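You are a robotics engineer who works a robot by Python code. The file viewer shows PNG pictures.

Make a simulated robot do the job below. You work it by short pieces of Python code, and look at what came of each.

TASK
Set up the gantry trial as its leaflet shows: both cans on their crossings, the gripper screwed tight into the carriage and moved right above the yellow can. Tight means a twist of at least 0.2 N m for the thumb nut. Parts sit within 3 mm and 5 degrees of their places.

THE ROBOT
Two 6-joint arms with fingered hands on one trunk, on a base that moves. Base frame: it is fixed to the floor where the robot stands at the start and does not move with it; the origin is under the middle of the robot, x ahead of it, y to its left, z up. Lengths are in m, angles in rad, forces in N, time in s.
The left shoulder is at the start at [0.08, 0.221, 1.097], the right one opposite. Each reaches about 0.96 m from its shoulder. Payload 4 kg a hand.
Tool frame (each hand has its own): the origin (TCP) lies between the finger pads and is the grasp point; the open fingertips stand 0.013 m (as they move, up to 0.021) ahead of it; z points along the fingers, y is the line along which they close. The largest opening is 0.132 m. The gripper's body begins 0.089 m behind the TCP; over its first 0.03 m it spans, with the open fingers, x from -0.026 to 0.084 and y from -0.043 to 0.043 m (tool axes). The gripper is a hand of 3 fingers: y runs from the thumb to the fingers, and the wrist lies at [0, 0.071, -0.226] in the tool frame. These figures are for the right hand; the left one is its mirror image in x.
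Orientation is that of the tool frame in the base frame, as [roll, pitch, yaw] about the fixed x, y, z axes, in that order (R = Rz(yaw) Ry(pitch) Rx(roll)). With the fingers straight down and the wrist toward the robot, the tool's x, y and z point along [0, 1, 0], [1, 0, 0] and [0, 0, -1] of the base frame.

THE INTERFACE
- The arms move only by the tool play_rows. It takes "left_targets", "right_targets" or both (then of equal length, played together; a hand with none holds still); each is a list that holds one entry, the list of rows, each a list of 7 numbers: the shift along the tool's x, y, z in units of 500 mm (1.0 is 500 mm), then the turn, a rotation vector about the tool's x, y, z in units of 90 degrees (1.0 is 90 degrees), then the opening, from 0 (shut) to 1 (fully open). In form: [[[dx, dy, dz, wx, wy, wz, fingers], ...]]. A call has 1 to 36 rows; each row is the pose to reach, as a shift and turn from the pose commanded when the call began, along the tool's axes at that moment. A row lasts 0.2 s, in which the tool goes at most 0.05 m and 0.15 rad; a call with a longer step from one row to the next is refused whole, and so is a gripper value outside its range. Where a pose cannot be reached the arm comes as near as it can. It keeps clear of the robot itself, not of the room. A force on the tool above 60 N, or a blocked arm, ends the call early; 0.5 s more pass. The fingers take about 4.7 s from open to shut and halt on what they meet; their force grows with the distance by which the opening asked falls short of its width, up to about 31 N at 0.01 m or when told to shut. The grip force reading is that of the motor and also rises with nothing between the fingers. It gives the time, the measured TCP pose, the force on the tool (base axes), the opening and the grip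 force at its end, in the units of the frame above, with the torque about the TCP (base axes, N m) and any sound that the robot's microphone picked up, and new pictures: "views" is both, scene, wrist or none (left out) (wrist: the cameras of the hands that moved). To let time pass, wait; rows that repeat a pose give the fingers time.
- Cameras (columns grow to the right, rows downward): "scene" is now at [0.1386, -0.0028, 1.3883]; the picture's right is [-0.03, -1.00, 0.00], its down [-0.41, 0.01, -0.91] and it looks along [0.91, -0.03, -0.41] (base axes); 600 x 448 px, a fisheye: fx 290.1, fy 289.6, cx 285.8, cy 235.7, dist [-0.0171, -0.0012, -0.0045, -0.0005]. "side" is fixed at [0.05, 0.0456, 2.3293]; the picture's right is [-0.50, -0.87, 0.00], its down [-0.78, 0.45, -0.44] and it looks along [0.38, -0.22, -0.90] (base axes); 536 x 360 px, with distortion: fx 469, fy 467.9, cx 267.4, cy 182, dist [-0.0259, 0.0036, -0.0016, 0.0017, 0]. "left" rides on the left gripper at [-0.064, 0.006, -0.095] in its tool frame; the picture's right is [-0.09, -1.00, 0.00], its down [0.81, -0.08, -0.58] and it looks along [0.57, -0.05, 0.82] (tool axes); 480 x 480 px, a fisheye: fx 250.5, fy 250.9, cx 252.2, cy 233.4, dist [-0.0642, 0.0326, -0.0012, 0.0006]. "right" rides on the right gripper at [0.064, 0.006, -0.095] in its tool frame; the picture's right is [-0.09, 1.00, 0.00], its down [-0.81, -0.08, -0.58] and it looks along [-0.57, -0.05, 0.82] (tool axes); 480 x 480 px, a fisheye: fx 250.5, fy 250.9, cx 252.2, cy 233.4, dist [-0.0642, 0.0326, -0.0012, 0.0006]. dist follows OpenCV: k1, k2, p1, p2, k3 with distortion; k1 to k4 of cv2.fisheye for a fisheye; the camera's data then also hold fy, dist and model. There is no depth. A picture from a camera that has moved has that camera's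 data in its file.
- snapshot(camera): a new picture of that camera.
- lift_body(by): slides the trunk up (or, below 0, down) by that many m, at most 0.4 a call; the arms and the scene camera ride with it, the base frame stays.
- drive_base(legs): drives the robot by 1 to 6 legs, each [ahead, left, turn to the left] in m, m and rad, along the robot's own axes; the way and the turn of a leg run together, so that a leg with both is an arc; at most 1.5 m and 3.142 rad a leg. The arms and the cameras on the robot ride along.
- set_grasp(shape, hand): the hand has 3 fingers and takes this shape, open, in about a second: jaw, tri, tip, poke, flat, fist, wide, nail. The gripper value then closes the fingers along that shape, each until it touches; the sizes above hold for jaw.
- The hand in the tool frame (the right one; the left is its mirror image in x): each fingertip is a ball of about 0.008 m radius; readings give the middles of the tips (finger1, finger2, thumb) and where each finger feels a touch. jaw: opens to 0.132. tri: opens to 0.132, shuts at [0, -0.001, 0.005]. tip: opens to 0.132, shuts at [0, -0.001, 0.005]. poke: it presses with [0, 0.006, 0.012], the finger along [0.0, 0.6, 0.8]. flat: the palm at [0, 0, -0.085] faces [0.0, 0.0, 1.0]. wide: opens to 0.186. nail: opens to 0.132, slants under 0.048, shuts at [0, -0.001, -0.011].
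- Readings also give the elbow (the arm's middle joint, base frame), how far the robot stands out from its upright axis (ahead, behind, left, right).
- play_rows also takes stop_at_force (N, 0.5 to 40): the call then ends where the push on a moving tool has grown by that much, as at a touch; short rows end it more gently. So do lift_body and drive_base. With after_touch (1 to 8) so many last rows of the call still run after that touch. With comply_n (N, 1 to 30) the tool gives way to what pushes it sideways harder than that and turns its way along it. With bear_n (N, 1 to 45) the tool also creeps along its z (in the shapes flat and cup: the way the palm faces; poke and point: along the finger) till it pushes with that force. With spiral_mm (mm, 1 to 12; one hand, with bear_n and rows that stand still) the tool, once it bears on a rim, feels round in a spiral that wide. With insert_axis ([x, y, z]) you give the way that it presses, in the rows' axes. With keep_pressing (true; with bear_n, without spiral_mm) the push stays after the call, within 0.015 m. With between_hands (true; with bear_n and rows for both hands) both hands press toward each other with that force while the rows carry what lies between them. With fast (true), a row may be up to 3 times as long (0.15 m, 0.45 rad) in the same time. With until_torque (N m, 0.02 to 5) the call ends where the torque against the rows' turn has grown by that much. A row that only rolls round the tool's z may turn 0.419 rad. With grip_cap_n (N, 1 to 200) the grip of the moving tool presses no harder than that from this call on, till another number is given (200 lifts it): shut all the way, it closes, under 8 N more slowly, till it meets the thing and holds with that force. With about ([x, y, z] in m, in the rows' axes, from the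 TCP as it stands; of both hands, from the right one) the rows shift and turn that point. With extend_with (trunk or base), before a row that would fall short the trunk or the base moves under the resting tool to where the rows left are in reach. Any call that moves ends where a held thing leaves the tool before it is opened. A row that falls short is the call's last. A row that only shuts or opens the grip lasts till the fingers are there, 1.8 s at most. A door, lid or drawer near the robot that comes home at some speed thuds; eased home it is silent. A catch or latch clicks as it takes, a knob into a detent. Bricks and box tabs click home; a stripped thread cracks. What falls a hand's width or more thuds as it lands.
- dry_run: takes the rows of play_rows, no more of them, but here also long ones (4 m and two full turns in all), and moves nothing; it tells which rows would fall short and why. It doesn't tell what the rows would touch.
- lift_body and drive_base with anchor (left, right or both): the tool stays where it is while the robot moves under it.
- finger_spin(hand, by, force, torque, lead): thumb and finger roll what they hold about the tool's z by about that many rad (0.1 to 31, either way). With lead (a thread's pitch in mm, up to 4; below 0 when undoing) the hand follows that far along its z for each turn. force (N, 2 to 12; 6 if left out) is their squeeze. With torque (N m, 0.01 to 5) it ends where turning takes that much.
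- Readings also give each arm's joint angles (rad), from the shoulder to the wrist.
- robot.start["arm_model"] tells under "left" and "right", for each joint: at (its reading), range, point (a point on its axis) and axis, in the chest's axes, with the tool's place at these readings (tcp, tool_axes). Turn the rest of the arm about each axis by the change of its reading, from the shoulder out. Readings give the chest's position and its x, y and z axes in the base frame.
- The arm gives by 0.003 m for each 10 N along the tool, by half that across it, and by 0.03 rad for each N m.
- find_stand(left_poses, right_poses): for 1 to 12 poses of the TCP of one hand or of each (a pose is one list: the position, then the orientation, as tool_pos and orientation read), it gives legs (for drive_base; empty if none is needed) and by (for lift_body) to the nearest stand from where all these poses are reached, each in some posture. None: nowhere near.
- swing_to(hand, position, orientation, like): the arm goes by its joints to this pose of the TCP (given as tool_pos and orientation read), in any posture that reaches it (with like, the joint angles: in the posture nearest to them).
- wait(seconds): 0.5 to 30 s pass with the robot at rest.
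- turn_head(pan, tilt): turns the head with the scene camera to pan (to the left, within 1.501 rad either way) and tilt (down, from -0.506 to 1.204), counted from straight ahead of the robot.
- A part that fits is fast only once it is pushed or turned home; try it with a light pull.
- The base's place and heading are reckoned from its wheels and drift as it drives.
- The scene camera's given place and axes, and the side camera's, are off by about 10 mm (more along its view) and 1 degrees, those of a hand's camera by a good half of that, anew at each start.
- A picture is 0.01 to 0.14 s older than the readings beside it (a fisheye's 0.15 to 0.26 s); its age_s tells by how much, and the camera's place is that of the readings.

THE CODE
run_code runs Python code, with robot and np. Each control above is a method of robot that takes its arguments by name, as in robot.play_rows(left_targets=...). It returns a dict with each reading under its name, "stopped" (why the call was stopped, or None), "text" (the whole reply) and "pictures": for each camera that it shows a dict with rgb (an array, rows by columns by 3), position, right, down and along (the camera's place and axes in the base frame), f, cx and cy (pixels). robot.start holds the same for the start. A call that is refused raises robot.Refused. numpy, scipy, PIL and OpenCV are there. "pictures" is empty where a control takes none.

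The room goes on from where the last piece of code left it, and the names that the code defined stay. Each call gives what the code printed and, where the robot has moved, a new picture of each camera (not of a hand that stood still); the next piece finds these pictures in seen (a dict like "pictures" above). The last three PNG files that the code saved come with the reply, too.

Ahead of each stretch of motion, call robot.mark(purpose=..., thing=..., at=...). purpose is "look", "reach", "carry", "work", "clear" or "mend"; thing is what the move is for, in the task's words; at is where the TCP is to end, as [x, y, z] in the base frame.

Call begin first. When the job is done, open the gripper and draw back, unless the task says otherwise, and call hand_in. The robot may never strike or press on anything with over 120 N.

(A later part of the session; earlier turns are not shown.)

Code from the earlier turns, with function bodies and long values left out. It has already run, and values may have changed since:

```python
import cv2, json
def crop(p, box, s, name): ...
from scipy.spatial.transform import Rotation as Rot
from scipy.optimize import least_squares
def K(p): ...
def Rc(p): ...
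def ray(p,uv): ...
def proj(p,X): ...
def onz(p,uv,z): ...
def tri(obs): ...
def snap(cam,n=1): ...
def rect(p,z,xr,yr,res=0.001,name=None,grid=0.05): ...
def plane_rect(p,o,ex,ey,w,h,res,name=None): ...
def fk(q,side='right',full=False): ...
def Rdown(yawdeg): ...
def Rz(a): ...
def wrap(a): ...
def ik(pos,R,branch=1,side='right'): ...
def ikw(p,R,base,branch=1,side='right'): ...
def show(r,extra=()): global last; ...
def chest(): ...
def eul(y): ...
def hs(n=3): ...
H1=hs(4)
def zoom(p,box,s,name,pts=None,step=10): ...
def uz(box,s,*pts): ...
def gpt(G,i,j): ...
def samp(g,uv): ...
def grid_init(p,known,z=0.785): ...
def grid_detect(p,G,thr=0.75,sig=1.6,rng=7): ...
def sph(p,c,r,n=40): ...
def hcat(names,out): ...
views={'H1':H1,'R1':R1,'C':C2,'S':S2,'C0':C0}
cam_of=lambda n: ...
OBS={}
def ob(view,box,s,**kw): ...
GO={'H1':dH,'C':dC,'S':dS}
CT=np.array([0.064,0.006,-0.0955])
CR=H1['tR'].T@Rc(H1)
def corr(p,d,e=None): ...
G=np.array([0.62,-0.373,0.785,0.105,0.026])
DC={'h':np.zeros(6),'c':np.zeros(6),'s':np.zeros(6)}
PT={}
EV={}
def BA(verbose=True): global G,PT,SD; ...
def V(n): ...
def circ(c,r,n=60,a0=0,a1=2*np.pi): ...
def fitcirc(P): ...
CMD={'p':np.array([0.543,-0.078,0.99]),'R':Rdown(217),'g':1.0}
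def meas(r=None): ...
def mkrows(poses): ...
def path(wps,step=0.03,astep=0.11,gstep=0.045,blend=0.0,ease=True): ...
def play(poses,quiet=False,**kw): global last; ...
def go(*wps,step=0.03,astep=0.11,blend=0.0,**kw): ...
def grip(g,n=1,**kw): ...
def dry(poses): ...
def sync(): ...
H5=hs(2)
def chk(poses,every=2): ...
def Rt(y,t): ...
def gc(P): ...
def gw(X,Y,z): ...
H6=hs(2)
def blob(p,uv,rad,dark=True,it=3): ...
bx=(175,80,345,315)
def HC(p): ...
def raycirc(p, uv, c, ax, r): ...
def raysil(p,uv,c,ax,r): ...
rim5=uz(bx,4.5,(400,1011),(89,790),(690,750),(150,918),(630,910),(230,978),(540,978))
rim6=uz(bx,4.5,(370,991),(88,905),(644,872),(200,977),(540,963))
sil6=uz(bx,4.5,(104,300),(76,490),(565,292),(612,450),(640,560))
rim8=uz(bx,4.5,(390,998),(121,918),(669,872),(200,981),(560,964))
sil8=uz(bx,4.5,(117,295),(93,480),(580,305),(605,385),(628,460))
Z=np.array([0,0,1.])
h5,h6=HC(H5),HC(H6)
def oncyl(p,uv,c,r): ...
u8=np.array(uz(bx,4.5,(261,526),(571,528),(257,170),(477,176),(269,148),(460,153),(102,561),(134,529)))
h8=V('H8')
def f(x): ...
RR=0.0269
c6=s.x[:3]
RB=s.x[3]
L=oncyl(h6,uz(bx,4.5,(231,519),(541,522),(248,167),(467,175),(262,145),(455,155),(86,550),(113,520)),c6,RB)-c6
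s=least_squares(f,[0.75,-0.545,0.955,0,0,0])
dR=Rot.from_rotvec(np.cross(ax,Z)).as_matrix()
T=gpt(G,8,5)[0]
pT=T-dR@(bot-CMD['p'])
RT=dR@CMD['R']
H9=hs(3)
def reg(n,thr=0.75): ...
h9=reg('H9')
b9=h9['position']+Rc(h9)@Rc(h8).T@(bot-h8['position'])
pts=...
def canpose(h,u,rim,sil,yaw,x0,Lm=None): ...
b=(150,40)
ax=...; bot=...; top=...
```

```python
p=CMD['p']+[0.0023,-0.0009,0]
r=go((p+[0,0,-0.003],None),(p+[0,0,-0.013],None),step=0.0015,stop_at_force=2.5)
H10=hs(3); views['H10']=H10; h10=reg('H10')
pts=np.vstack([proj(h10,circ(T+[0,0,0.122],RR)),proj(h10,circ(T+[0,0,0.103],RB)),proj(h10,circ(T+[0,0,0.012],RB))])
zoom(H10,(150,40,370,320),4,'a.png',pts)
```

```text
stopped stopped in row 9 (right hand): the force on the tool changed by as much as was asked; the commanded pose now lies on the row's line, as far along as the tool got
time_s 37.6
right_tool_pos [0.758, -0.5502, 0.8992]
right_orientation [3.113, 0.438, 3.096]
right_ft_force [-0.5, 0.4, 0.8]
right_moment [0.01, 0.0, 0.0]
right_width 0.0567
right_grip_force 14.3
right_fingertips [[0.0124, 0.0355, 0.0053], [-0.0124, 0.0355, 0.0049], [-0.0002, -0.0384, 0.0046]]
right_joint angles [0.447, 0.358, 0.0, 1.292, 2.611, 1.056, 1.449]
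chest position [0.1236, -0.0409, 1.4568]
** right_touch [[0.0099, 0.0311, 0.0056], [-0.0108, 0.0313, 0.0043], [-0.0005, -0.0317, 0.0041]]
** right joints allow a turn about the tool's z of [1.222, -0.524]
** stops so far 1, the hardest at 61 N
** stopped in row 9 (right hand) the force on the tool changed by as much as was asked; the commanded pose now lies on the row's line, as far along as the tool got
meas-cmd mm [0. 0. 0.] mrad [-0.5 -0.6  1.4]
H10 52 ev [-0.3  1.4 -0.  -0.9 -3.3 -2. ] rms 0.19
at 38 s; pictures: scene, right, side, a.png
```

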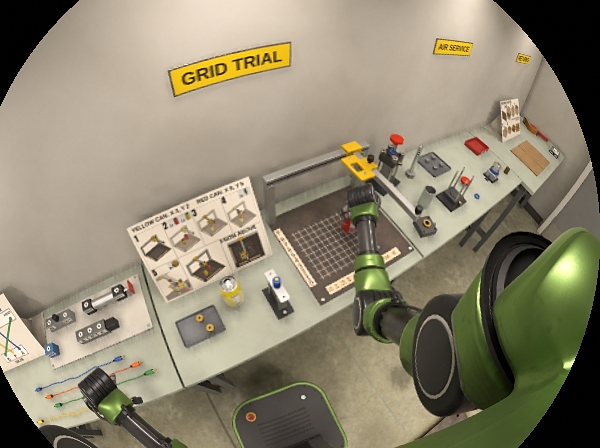

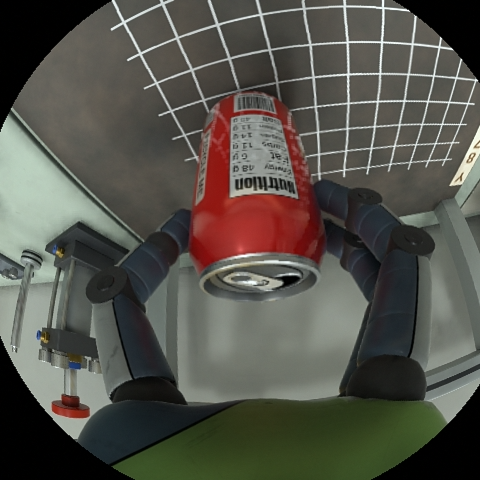

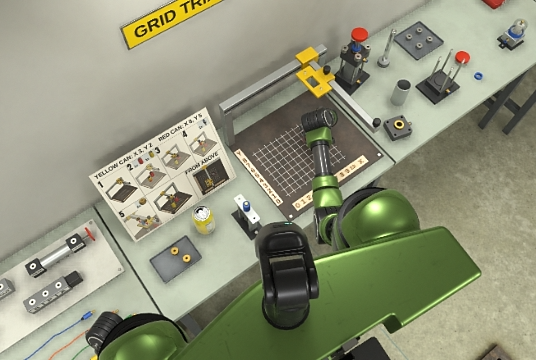

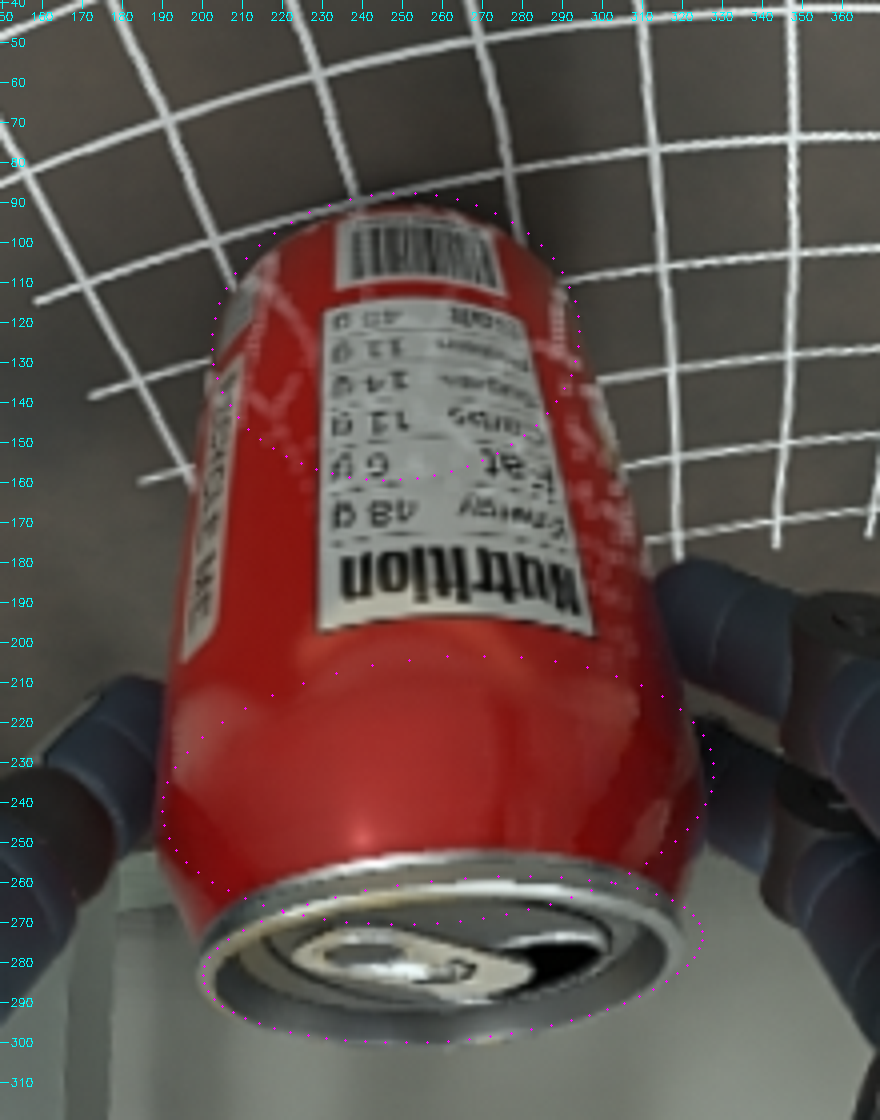

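```python
top,ax,bot=canpose(h10,uz(b,4,(319,631),(595,634),(323,311),(520,318),(335,290),(505,297),(181,663),(210,634)),uz(b,4,(430,1045),(199,974),(680,940),(280,1032),(590,1017)),[],-48,T+[0,0,0.128])
print((top-T)*1000,ax,(bot-T)*1000)
if np.linalg.norm((bot-T)[:2])<0.0016:
    robot.mark(purpose='clear',thing='red can',at=[float(v) for v in CMD['p']])
    r=grip(0.64)
    H11=hs(3); views['H11']=H11; h11=reg('H11')
    pts=np.vstack([proj(h11,circ(T+[0,0,0.122],RR)),proj(h11,circ(T+[0,0,0.103],RB)),proj(h11,circ(T+[0,0,0.012],RB))])
    zoom(H11,(150,40,370,320),4,'a.png',pts)
```

```text
res [-0.   1.1 -0.3  0.2 -0.2 -0.2 -0.4 -0.3 -0.2  0.   0.5  0.3  1.  -0.6 -0.1  0.   0.3 -1.  -0.9 -0.7  0.2]
[  1.6255  -1.6457 122.3121] [ 0.0162 -0.0074  0.9998] [-0.3469 -0.7397  0.3314]
stopped None
time_s 38.9
right_tool_pos [0.758, -0.5502, 0.8989]
right_orientation [3.111, 0.439, 3.095]
right_ft_force [-0.4, -0.2, -0.5]
right_moment [0.01, 0.04, 0.0]
right_width 0.0828
right_grip_force 0.1
right_fingertips [[0.0117, 0.0503, 0.0046], [-0.0122, 0.0507, 0.0042], [0.0002, -0.0504, 0.0036]]
right_joint angles [0.447, 0.358, 0.0, 1.29, 2.611, 1.056, 1.449]
chest position [0.1236, -0.041, 1.4568]
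** left_mean force [-0.45, -0.14, -0.06]
** right_mean force [-0.05, 0.0, 0.21]
** right joints allow a turn about the tool's z of [1.222, -0.524]
** stops so far 1, the hardest at 61 N
meas-cmd mm [ 0.   0.  -0.3] mrad [ 1.3 -1.7  1.3]
H11 53 ev [-0.3  1.2  0.  -0.3 -3.6 -1.6] rms 1.17
at 39 s; pictures: scene, right, side, a.png
```

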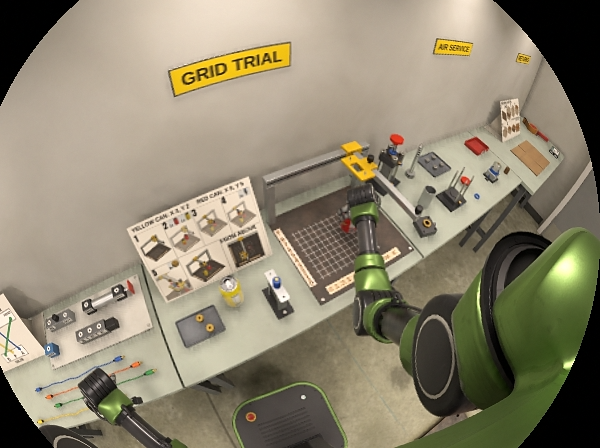

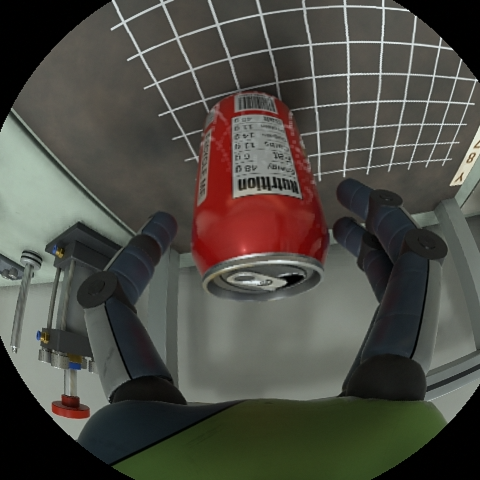

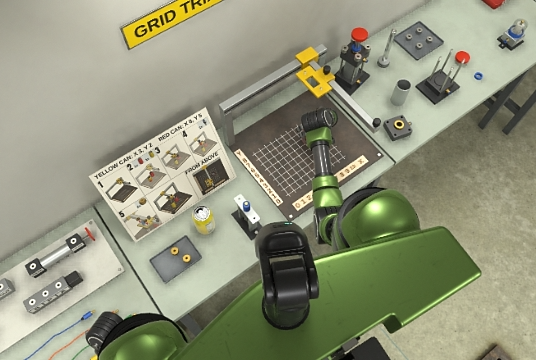

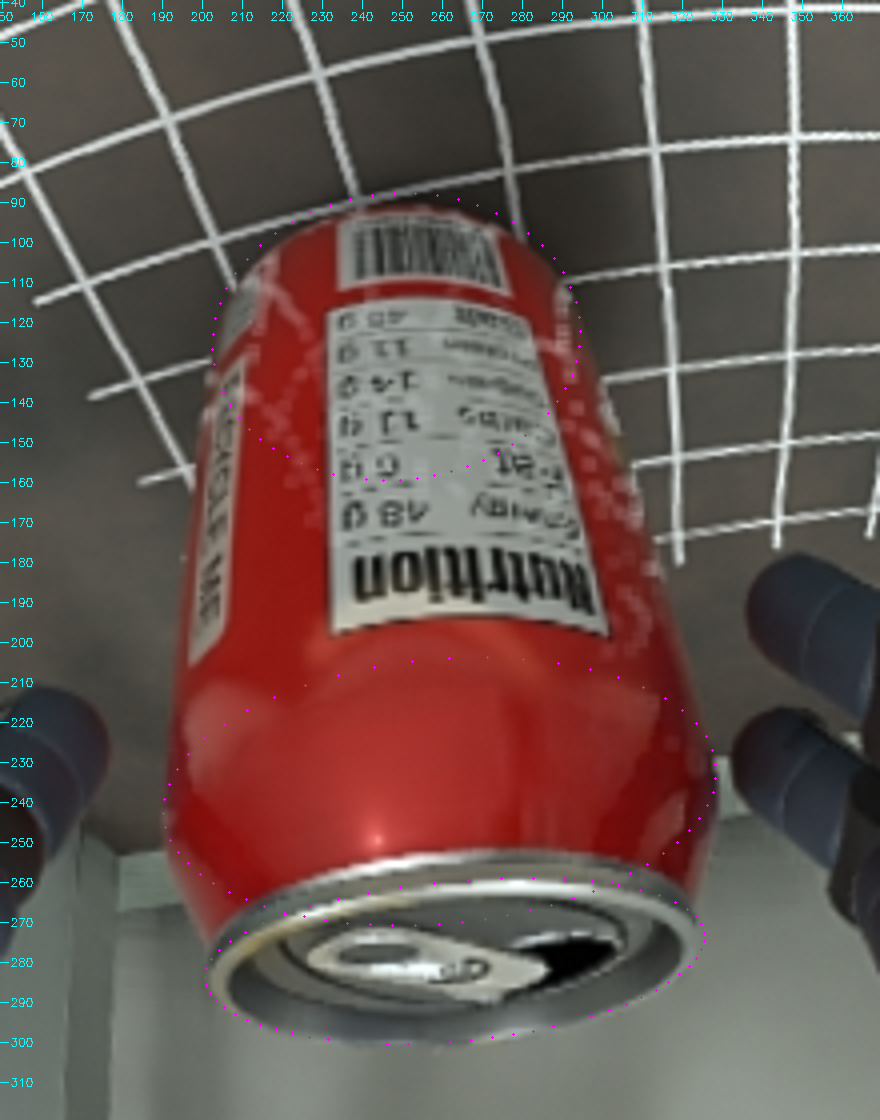

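```python
GO.pop('H11'); views.pop('H11')
Ry_=Rt(213,12); py=np.array([0.6498,-0.0545,0.888])-Ry_@np.array([0,0,0.0045])
bk=CMD['p']+[-0.035,0.0012,0.05]
ps=path([(bk,None,0.68),(gw(0.12,0.05,1.0),Rt(183,22),0.72),((0.635,-0.2,1.035),Rt(203,14),0.76),((0.638,-0.08,1.01),Ry_,0.76),(py+[-0.004,-0.003,0.068],Ry_,0.76)],0.035,0.11,blend=2)
chk(ps); d=robot.dry_run(right_targets=[mkrows(ps)])['text']; print(d)
if 'every row' in d:
    robot.mark(purpose='reach',thing='yellow can',at=[float(v) for v in py])
    r=play(ps)
    H12=hs(3); views['H12']=H12; h=V('H12')
    cy=(0.6498,-0.0545)
    pts=np.vstack([proj(h,circ((*cy,0.924),RR)),proj(h,circ((*cy,0.905),RB)),proj(h,[PT[k] for k in ('nut1','nut2','ghn','ghf','sbolt','hexa')])])
    zoom(H12,(0,0,480,400),2.5,'a.png',pts,20)
```

```text
[ 0.738 -0.549  0.927] [0.46 0.31 1.43 2.64 1.13 1.38] 0.000 m 0.22 j4 [ 0.34 -0.33  1.11]
[ 0.702 -0.519  0.97 ] [0.43 0.21 1.7  2.66 1.29 1.28] 0.000 m 0.20 j4 [ 0.31 -0.31  1.1 ]
[ 0.673 -0.465  0.999] [0.35 0.12 1.91 2.64 1.42 1.22] 0.000 m 0.22 j4 [ 0.28 -0.29  1.09]
[ 0.661 -0.399  1.01 ] [0.2  0.07 2.01 2.6  1.52 1.21] 0.000 m 0.27 j4 [ 0.27 -0.28  1.09]
[ 0.652 -0.331  1.018] [0.04 0.05 2.08 2.55 1.61 1.22] 0.000 m 0.31 j4 [ 0.26 -0.26  1.08]
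[ 0.643 -0.263  1.027] [-0.13  0.05  2.11  2.5   1.71  1.24] 0.000 m 0.30 j5 [ 0.26 -0.25  1.08]
[ 0.636 -0.195  1.032] [-0.3   0.08  2.09  2.46  1.79  1.26] 0.000 m 0.22 j5 [ 0.27 -0.24  1.09]
[ 0.637 -0.127  1.02 ] [-0.45  0.13  2.    2.44  1.79  1.31] 0.000 m 0.21 j5 [ 0.28 -0.22  1.09]
[ 0.641 -0.073  0.99 ] [-0.55  0.17  1.86  2.44  1.75  1.4 ] 0.000 m 0.26 j5 [ 0.29 -0.21  1.09]
[ 0.645 -0.058  0.96 ] [-0.58  0.17  1.76  2.44  1.69  1.47] 0.000 m 0.32 j5 [ 0.29 -0.21  1.09]
every row is in reach
right fingertips at the last pose, as now bent (base frame): [[0.61, -0.021, 0.953], [0.63, -0.009, 0.958], [0.674, -0.1, 0.956]]
stopped None
time_s 44.5
right_tool_pos [0.6453, -0.0594, 0.9616]
right_orientation [-3.14, 0.212, -2.571]
right_ft_force [0.4, 0.2, 0.5]
right_moment [-0.01, 0.03, 0.01]
right_width 0.0995
right_grip_force 0.0
right_fingertips [[0.0121, 0.057, 0.0055], [-0.0118, 0.0567, 0.0044], [0.0004, -0.059, 0.004]]
right_joint angles [-0.574, 0.168, 0.0, 1.775, 2.435, 1.693, 1.47]
chest position [0.1242, -0.0386, 1.4568]
** right joints allow a turn about the tool's z of [0.524, -1.047]
** stops so far 1, the hardest at 61 N
meas-cmd mm [ 0.3 -1.4  1.2] mrad [ 0.1 -3.  -5.7]
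at 45 s; pictures: scene, right, side, a.png
```

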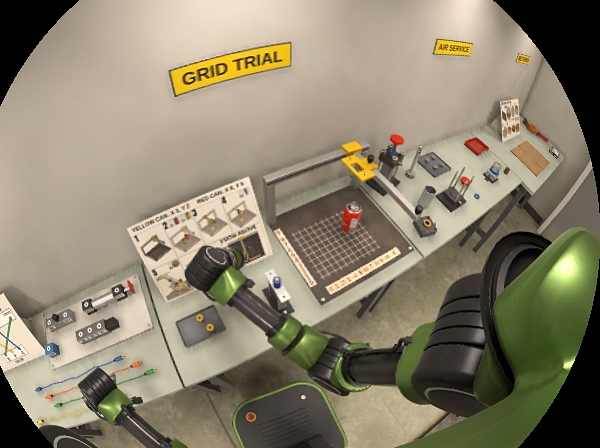

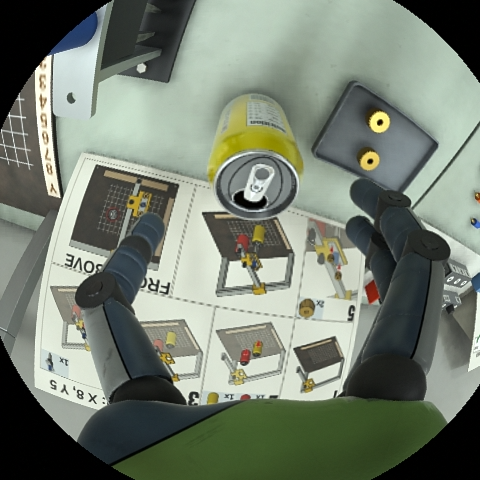

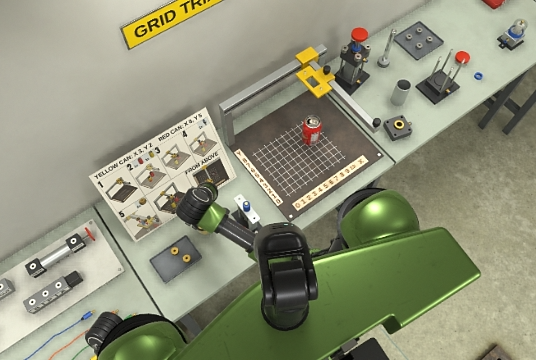

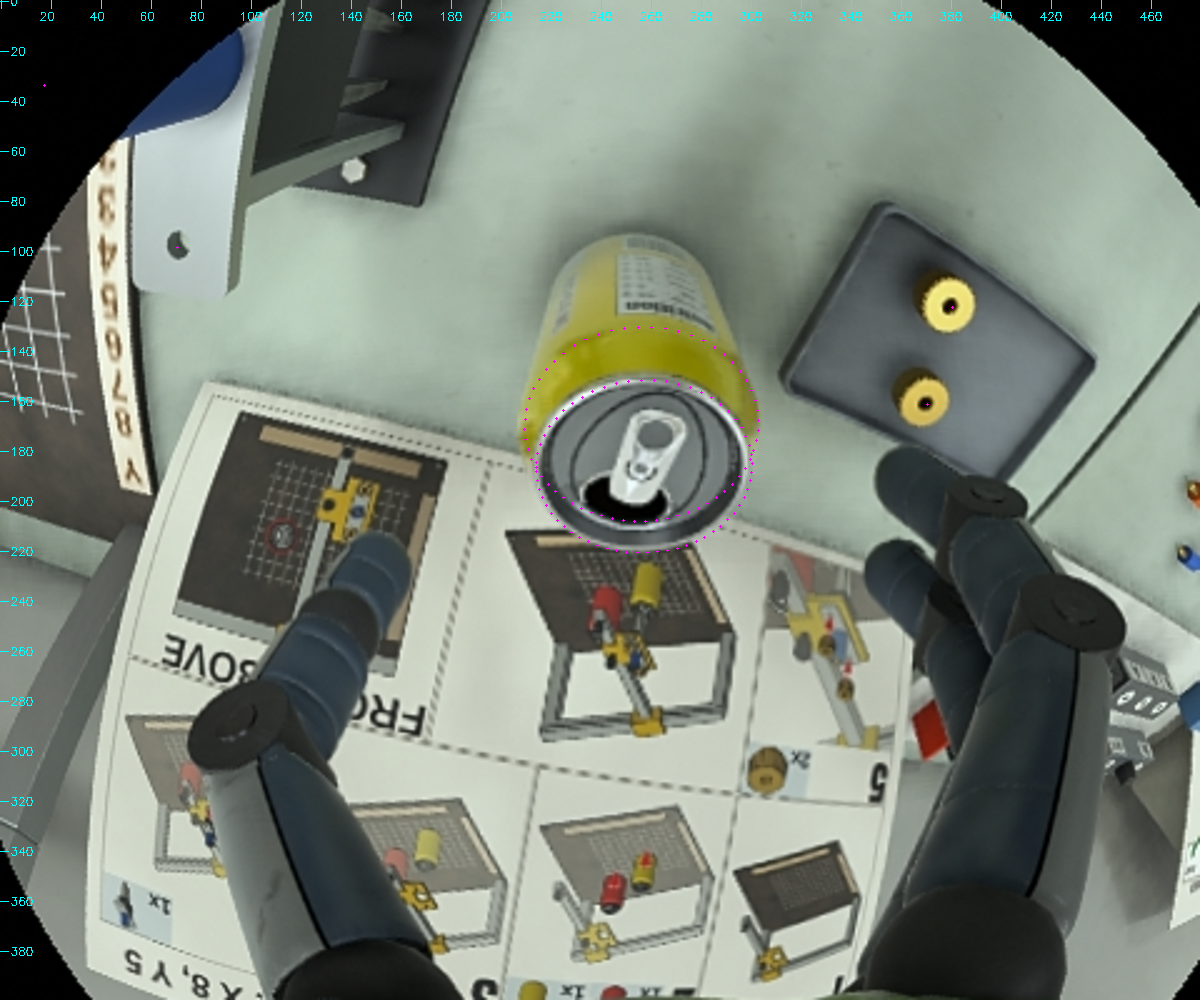

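```python
for k in ('nut1','nut2'):
    OBS[('H12',k)]=blob(H12,proj(V('H12'),PT[k])[0],6)
ob('H12',(0,0),2.5,ghf=(178,244))
b=(0,0); rim=uz(b,2.5,(640,374),(751,460),(640,550),(534,462),(565,400),(720,399),(567,526),(717,522))
s=least_squares(lambda x:raycirc(V('H12'),rim,x[:3],Z,RR),[0.65,-0.055,0.922]); print(s.x,np.round(s.fun,1))
py=np.array([s.x[0],s.x[1],0.888])-Ry_@np.array([0,0,0.0045])
tl,_=tri([(V('S'),(88.8,176)),(V('C0'),(208.5,235.5))]); tr,_=tri([(V('S'),(205.5,107)),(V('C0'),(355,227.5))]); bl,_=tri([(V('S'),(135.5,242.5)),(V('C0'),(217.5,342))])
ex=(tr-tl)/np.linalg.norm(tr-tl); ey=(bl-tl)/np.linalg.norm(bl-tl)
plane_rect(V('H12'),tl-0.01*ex-0.01*ey,ex,ey,0.44,0.32,0.00033,'b.png')
r=go((py+[0,0,0.04],None,0.7),(py,None,0.6),step=0.012,stop_at_force=6)
H13=hs(3); h13=HC(H13)
zoom(H13,(165,80,345,315),4.5,'a.png',proj(h13,circ(s.x,RR)))
```

```text
[ 0.6486 -0.0557  0.9241] [-0.1  0.   0.6 -0.4  0.3  0.1  0.  -0.5]
stopped None
time_s 47.8
right_tool_pos [0.6491, -0.0558, 0.8928]
right_orientation [-3.14, 0.212, -2.571]
right_ft_force [-0.3, -0.4, -0.3]
right_moment [-0.02, -0.03, -0.01]
right_width 0.08
right_grip_force 0.2
right_fingertips [[0.0121, 0.0479, 0.0046], [-0.0124, 0.0471, 0.0048], [0.0001, -0.0489, 0.0039]]
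right_joint angles [-0.578, 0.152, 0.0, 1.595, 2.44, 1.546, 1.599]
chest position [0.1242, -0.0386, 1.4568]
** right joints allow a turn about the tool's z of [0.873, -1.047]
** stops so far 1, the hardest at 61 N
meas-cmd mm [1.3 0.4 0.4] mrad [ 0.1 -3.  -5.7]
at 48 s; pictures: scene, right, side, b.png, a.png
```

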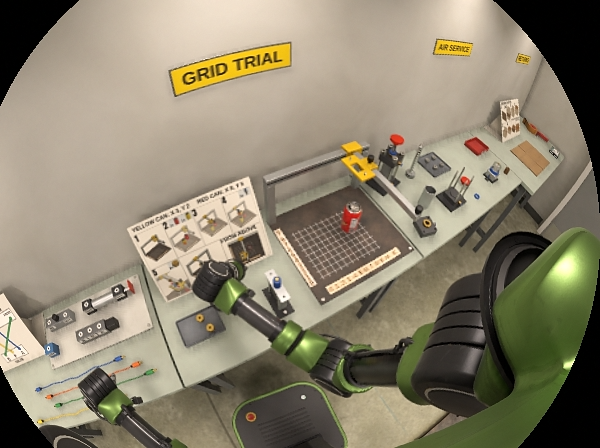

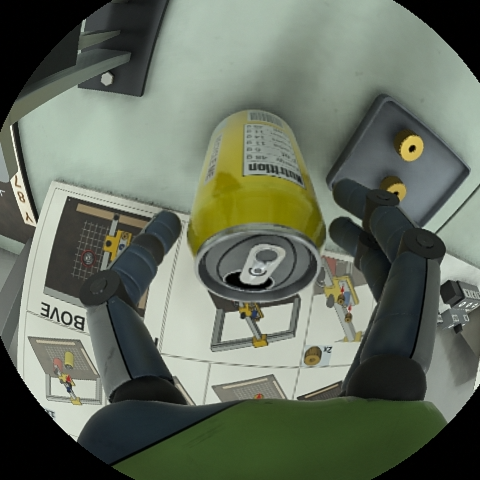

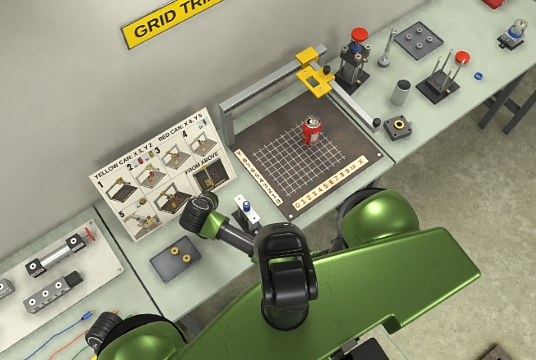

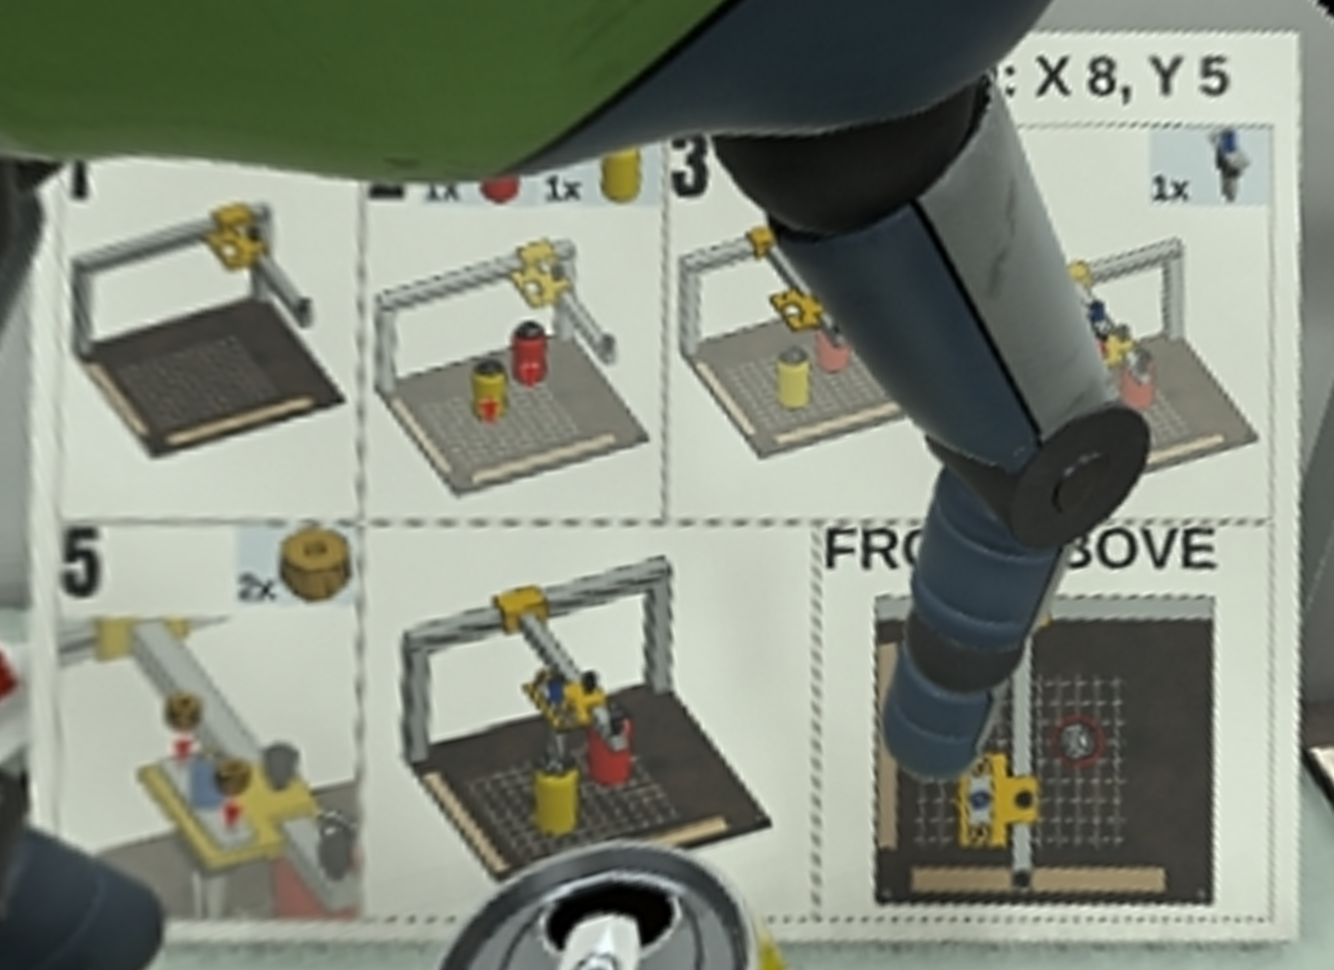

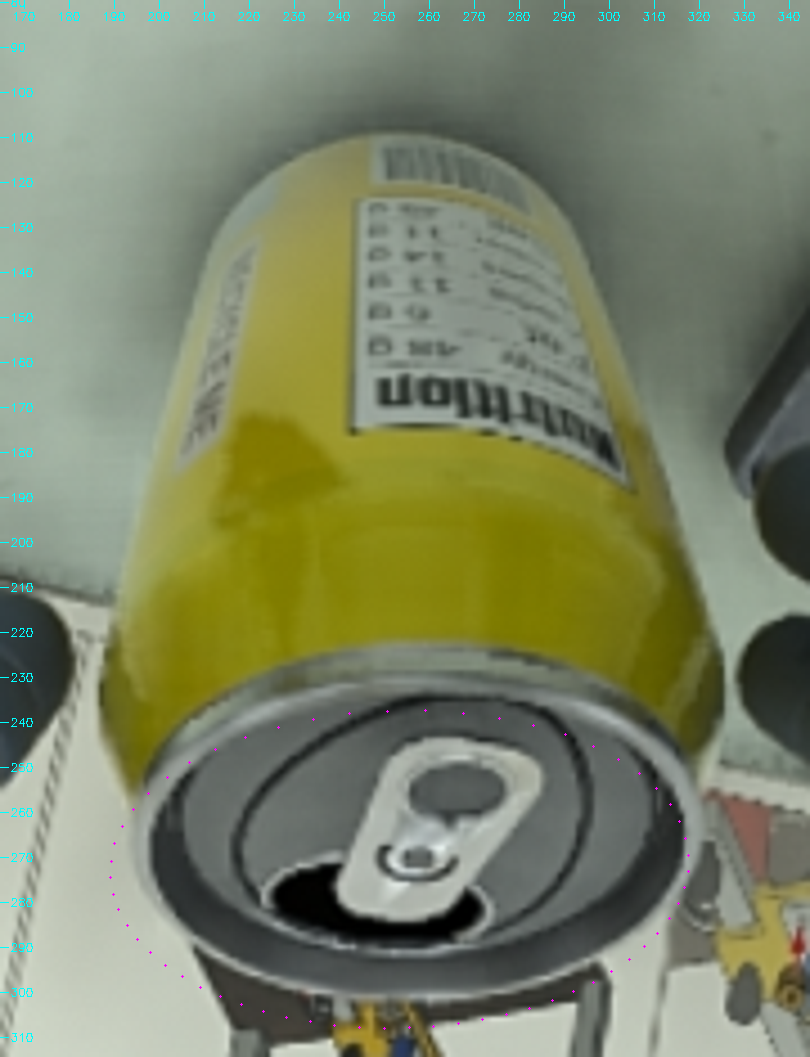

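```python
def toolcam():
    tc=dict(H1); tc['position']=CT; tc['right'],tc['down'],tc['along']=CR.T; return corr(tc,DC['h'])
def intool(h,X):
    tc=toolcam(); return tc['position']+(np.array(X)-h['position'])@Rc(h)@Rc(tc).T
by=(165,80)
rim13=uz(by,4.5,(410,1003),(133,845),(704,833),(200,950),(290,988),(560,981),(650,930)); sil13=uz(by,4.5,(184,320),(150,450),(615,335),(655,440))
s=least_squares(lambda x:np.r_[raycirc(h13,rim13,x[:3],Z,RR),raysil(h13,sil13,x[:3],Z,RB)],[0.65,-0.055,0.922]); print(s.x,np.round(s.fun,1)); c13=s.x
off=intool(h13,c13-[0,0,0.036]); print('axis pt in tool',off)
Ly=oncyl(h13,uz(by,4.5,(350,434),(634,488),(356,198),(372,184),(176,473),(218,433)),c13,RB)-c13
Ly=np.vstack([Ly,onz(h13,uz(by,4.5,(418,857),(457,792)),c13[2]-0.002)-c13]); print(Ly)
dx=off[0]-(off[2]-0.0045)*np.tan(np.radians(12))
p=CMD['p']+CMD['R']@np.array([dx,off[1]-0.001,0])
r=play([(p,CMD['R'],0.57),(p,CMD['R'],0.0)],grip_cap_n=14)
Ty=gpt(G,3,2)[0]
ps=path([(p+[0,0,0.07],None),((0.655,-0.09,1.07),Rt(213,12)),((0.662,-0.2,1.09),Rt(205,12)),((0.665,-0.31,1.06),Rt(195,12)),((Ty[0],Ty[1]+0.01,0.96),Rt(186,12)),((Ty[0],Ty[1],0.914),Rt(186,12))],0.035,0.11,blend=2.5)
chk(ps,3); d=robot.dry_run(right_targets=[mkrows(ps)])['text']; print(d)
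if 0.05<r['right_width']<0.066 and 'every row' in d:
    robot.mark(purpose='carry',thing='yellow can',at=[float(Ty[0]),float(Ty[1]),0.9])
    r=play(ps)
    H14=hs(3); views['H14']=H14; h14=reg('H14')
    zoom(H14,(165,80,345,315),4.5,'a.png')
```

```text
[ 0.6457 -0.0551  0.9222] [-0.  -1.3 -1.  -0.2 -0.2  0.8  0.3  1.1  0.7  0.1  0.4]
axis pt in tool [0.0034 0.0002 0.0057]
[[-0.0252 -0.0197 -0.024 ]
 [-0.0312  0.0069 -0.0255]
 [-0.0252 -0.0196 -0.0798]
 [-0.0265 -0.0179 -0.0842]
 [-0.0086 -0.0308 -0.0322]
 [-0.0142 -0.0286 -0.0331]
 [ 0.0005  0.0001 -0.002 ]
 [-0.0098 -0.0016 -0.002 ]]
stopped None
time_s 49.6
right_tool_pos [0.6458, -0.0579, 0.8924]
right_orientation [-3.14, 0.212, -2.571]
right_ft_force [0.4, -0.3, -0.9]
right_moment [0.02, 0.01, -0.01]
right_width 0.0569
right_grip_force 14.6
right_fingertips [[0.0129, 0.0352, 0.005], [-0.0118, 0.0381, 0.0052], [-0.0004, -0.0368, 0.0039]]
right_joint angles [-0.574, 0.143, 0.0, 1.604, 2.442, 1.545, 1.597]
chest position [0.1242, -0.0386, 1.4568]
** right_touch [[0.0103, 0.0296, 0.0048], [-0.0104, 0.0323, 0.0045], [-0.0019, -0.0311, 0.0038]]
** right joints allow a turn about the tool's z of [0.873, -1.047]
** stops so far 1, the hardest at 61 N
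meas-cmd mm [0.1 0.6 0.6] mrad [ 0.1 -3.  -5.7]
[ 0.646 -0.059  0.919] [-0.57  0.15  1.67  2.44  1.6   1.54] 0.000 m 0.41 j5 [ 0.28 -0.21  1.09]
[ 0.651 -0.075  1.018] [-0.53  0.21  1.89  2.43  1.79  1.33] 0.000 m 0.22 j5 [ 0.3 -0.2  1.1]
[ 0.658 -0.139  1.079] [-0.4   0.25  2.04  2.43  1.89  1.16] 0.000 m 0.11 j5 [ 0.32 -0.21  1.1 ]
[ 0.663 -0.24   1.079] [-0.17  0.22  2.09  2.47  1.87  1.1 ] 0.000 m 0.14 j5 [ 0.32 -0.24  1.1 ]
[ 0.665 -0.333  1.038] [0.04 0.17 2.02 2.52 1.74 1.13] 0.000 m 0.27 j5 [ 0.3  -0.26  1.09]
[ 0.667 -0.407  0.967] [0.2  0.13 1.83 2.55 1.53 1.21] 0.000 m 0.31 j4 [ 0.29 -0.28  1.09]
[ 0.667 -0.43   0.914] [0.25 0.12 1.69 2.55 1.39 1.27] 0.000 m 0.31 j4 [ 0.28 -0.28  1.09]
every row is in reach
right fingertips at the last pose, as now bent (base frame): [[0.653, -0.394, 0.906], [0.676, -0.39, 0.911], [0.672, -0.466, 0.91]]
stopped None
time_s 54.9
right_tool_pos [0.6669, -0.43, 0.9137]
right_orientation [3.139, 0.207, -3.038]
right_ft_force [-0.1, -0.2, -0.3]
right_moment [0.01, 0.0, 0.0]
right_width 0.0571
right_grip_force 14.1
right_fingertips [[0.0125, 0.035, 0.0056], [-0.0118, 0.0381, 0.0052], [-0.0004, -0.0368, 0.0039]]
right_joint angles [0.248, 0.119, 0.0, 1.7, 2.552, 1.395, 1.272]
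chest position [0.1249, -0.0411, 1.4564]
** right_touch [[0.009, 0.03, 0.0043], [-0.01, 0.032, 0.0049], [-0.002, -0.0311, 0.0039]]
** right joints allow a turn about the tool's z of [1.047, -0.524]
** stops so far 1, the hardest at 61 N
meas-cmd mm [-0.1 -0.4 -0.3] mrad [ 2.3  2.7 -0.6]
H14 44 ev [ 0.3 -0.  -0.6  1.8  0.  -0.1] rms 0.17
at 55 s; pictures: scene, right, side, a.png
```

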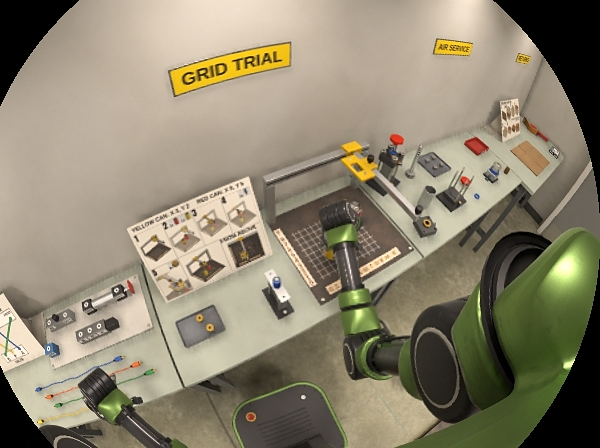

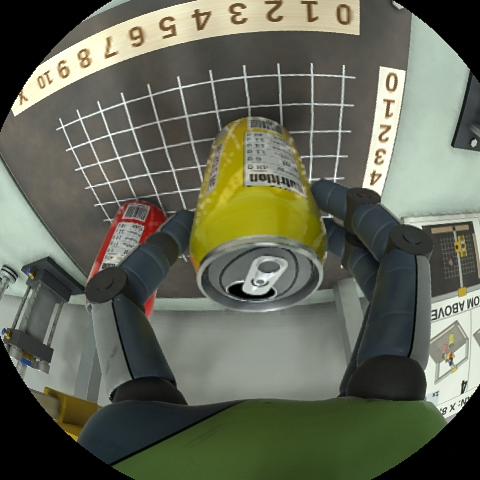

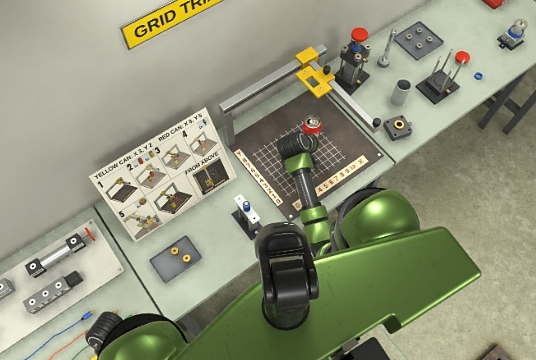

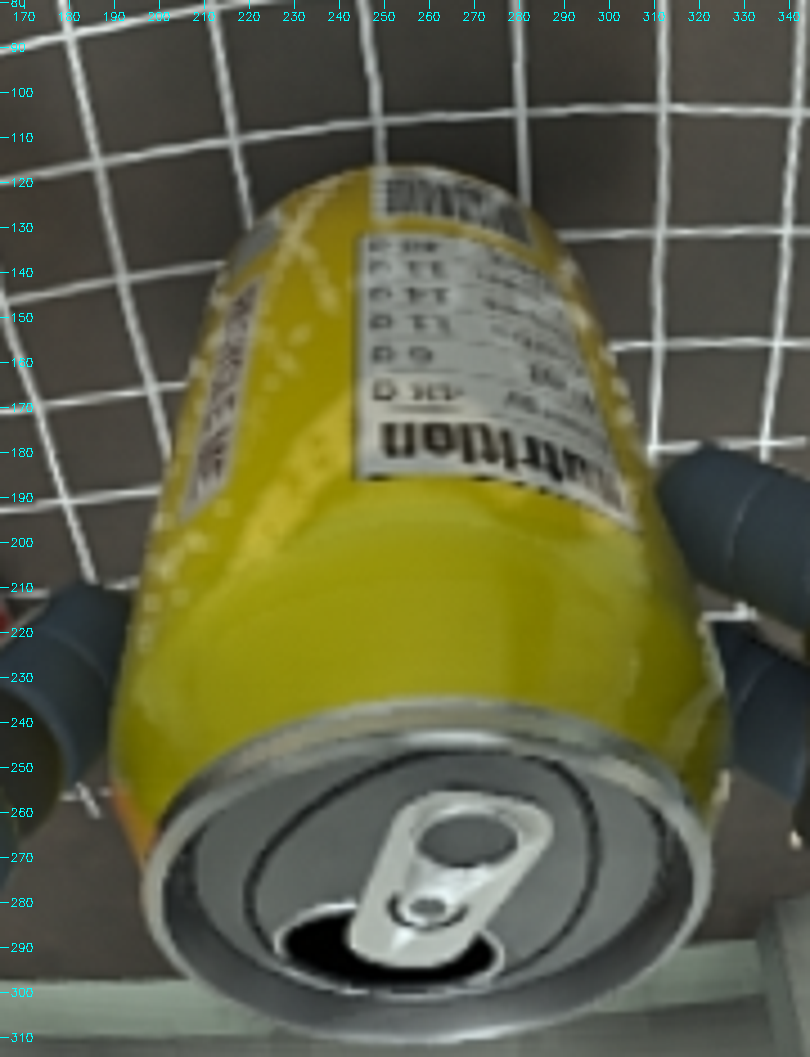

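```python
u14=uz(by,4.5,(354,481),(640,533),(358,235),(373,221),(181,521),(223,481),(429,906),(468,840))
rim14=uz(by,4.5,(410,1043),(141,893),(712,878),(200,990),(300,1031),(580,1016),(665,965)); sil14=uz(by,4.5,(186,360),(154,500),(612,345),(650,455))
top,ax,bot=canpose(h14,u14,rim14,sil14,-27,Ty+[0,0,0.135],Ly)
print((top-Ty)*1000,ax,(bot-Ty)*1000, 'in tool',intool(h14,top-0.035*ax))
print('H5 in tool',intool(h5,np.array([0.5021,-0.0098,0.9237-0.035])))
t_,a_,b_=canpose(h10,uz((150,40),4,(319,631),(595,634),(323,311),(520,318),(335,290),(505,297),(181,663),(210,634)),uz((150,40),4,(430,1045),(199,974),(680,940),(280,1032),(590,1017)),[],-48,T+[0,0,0.128])
print('H10 in tool',intool(h10,t_-0.036*a_))
for n in ('H1','H3','H4','H5','H6','H8','H9','H10','H12','H13','H14'):
    p=globals()[n]; print(n,p['tR'].T@(p['position']-p['tp']),np.round(Rot.from_matrix(p['tR'].T@Rc(p)@CR.T).as_rotvec()*1000,1))
```

```text
res [ 0.3  0.6  0.1 -0.1 -0.2 -0.2 -0.  -0.4 -0.1 -0.  -0.1 -0.1 -0.2 -0.4 -0.3  0.3 -0.2 -0.7 -1.1  0.1 -0.1  0.6  0.1  0.8  0.3  0.8  0.1]
[  2.8338   1.0716 137.6413] [-0.0108  0.0049  0.9999] [ 4.1462  0.4737 15.6498] in tool [-0.0008  0.0006  0.002 ]
H5 in tool [0.0021 0.0024 0.0054]
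res [-0.   1.1 -0.3  0.2 -0.2 -0.2 -0.4 -0.3 -0.2  0.   0.5  0.3  1.  -0.6 -0.1  0.   0.3 -1.  -0.9 -0.7  0.2]
H10 in tool [ 0.0035 -0.0002  0.0029]
H1 [ 0.0633  0.0057 -0.0963] [0. 0. 0.]
H3 [ 0.0614  0.0069 -0.0972] [-0.   2.2  1.1]
H4 [ 0.0624  0.0055 -0.0966] [0.5 0.  0.3]
H5 [ 0.0638  0.0072 -0.0959] [1.3 0.4 2.8]
H6 [ 0.062   0.0066 -0.0954] [ 0.  -4.3  1.2]
H8 [ 0.063   0.0074 -0.0956] [ 0.4  0.9 -0.5]
H9 [ 0.0644  0.0061 -0.0944] [-3.6 -4.7  1.3]
H10 [ 0.0627  0.0065 -0.0954] [-2.   0.1 -0. ]
H12 [ 0.0631  0.0059 -0.0941] [-0.7  0.6 -0.3]
H13 [ 0.0646  0.008  -0.0951] [-3.1 -1.5  0.2]
H14 [ 0.0622  0.0064 -0.0958] [ 1.3 -2.6 -0.5]
at 55 s; pictures: none, as the robot has not moved
```

```python
dR=Rot.from_rotvec(np.cross(ax,Z)).as_matrix()
pT=Ty-dR@(bot-CMD['p']); RT=dR@CMD['R']; print(pT)
r=go((pT+[0,0,0.006],RT),(pT+[0,0,-0.005],RT),step=0.002,stop_at_force=2.5)
H15=hs(3); views['H15']=H15; h15=reg('H15')
def track(pa,pb,uv,win=15):
    a=cv2.cvtColor(pa['rgb'],cv2.COLOR_RGB2GRAY); b=cv2.cvtColor(pb['rgb'],cv2.COLOR_RGB2GRAY)
    q,st,er=cv2.calcOpticalFlowPyrLK(a,b,np.array(uv,np.float32).reshape(-1,1,2),None,winSize=(win,win),maxLevel=2); return q.reshape(-1,2)
u15=track(H14,H15,u14); print(np.round(u15-np.array(u14),1).tolist())
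top,ax,bot=canpose(h15,u15,np.array(rim14)+(u15-np.array(u14))[6],[],-27,Ty+[0,0,0.122],Ly)
print((top-Ty)*1000,ax,(bot-Ty)*1000)
pts=np.vstack([proj(h15,circ(Ty+[0,0,0.122],RR)),proj(h15,circ(Ty+[0,0,0.103],RB)),proj(h15,circ(Ty+[0,0,0.016],RB))])
zoom(H15,(165,80,345,315),4.5,'a.png',pts)
```

```text
[ 0.6638 -0.4305  0.8984]
stopped stopped in row 12 (right hand): the force on the tool changed by as much as was asked; the commanded pose now lies on the row's line, as far along as the tool got
time_s 57.8
right_tool_pos [0.6647, -0.4307, 0.8986]
right_orientation [3.137, 0.199, -3.038]
right_ft_force [0.2, -0.2, 1.0]
right_moment [-0.04, 0.01, -0.01]
right_width 0.0571
right_grip_force 13.2
right_fingertips [[0.0125, 0.035, 0.0056], [-0.0114, 0.0372, 0.0033], [0.0001, -0.0374, 0.0045]]
right_joint angles [0.25, 0.112, 0.0, 1.667, 2.548, 1.368, 1.29]
chest position [0.125, -0.0412, 1.4564]
** right_touch [[0.0101, 0.0291, 0.0049], [-0.01, 0.0328, 0.0045], [-0.0026, -0.0322, 0.0038]]
** right joints allow a turn about the tool's z of [1.047, -0.524]
** stops so far 1, the hardest at 61 N
** stopped in row 12 (right hand) the force on the tool changed by as much as was asked; the commanded pose now lies on the row's line, as far along as the tool got
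meas-cmd mm [0. 0. 0.] mrad [-1.5  0.1 -0.2]
H15 42 ev [ 0.7  2.  -0.7  1.1 -0.8  0. ] rms 0.19
[[-0.8, 1.9], [-1.5, 0.5], [-0.9, -0.3], [-1.0, -0.2], [-4.5, 13.4], [-1.6, 1.3], [-1.9, 0.6], [-3.2, 0.8]]
res [-2.7  2.3 -1.2  0.8 -1.1  1.2 -0.7  0.8  2.6 -9.8 -0.9  2.2  0.5  0.8  0.5  2.  -0.   0.7 -1.3  0.8  0.4  0.  -0.9]
[  1.521    1.7269 122.6513] [ 0.014  -0.0056  0.9999] [-0.1929  2.4058  0.6652]
at 58 s; pictures: scene, right, side, a.png
```

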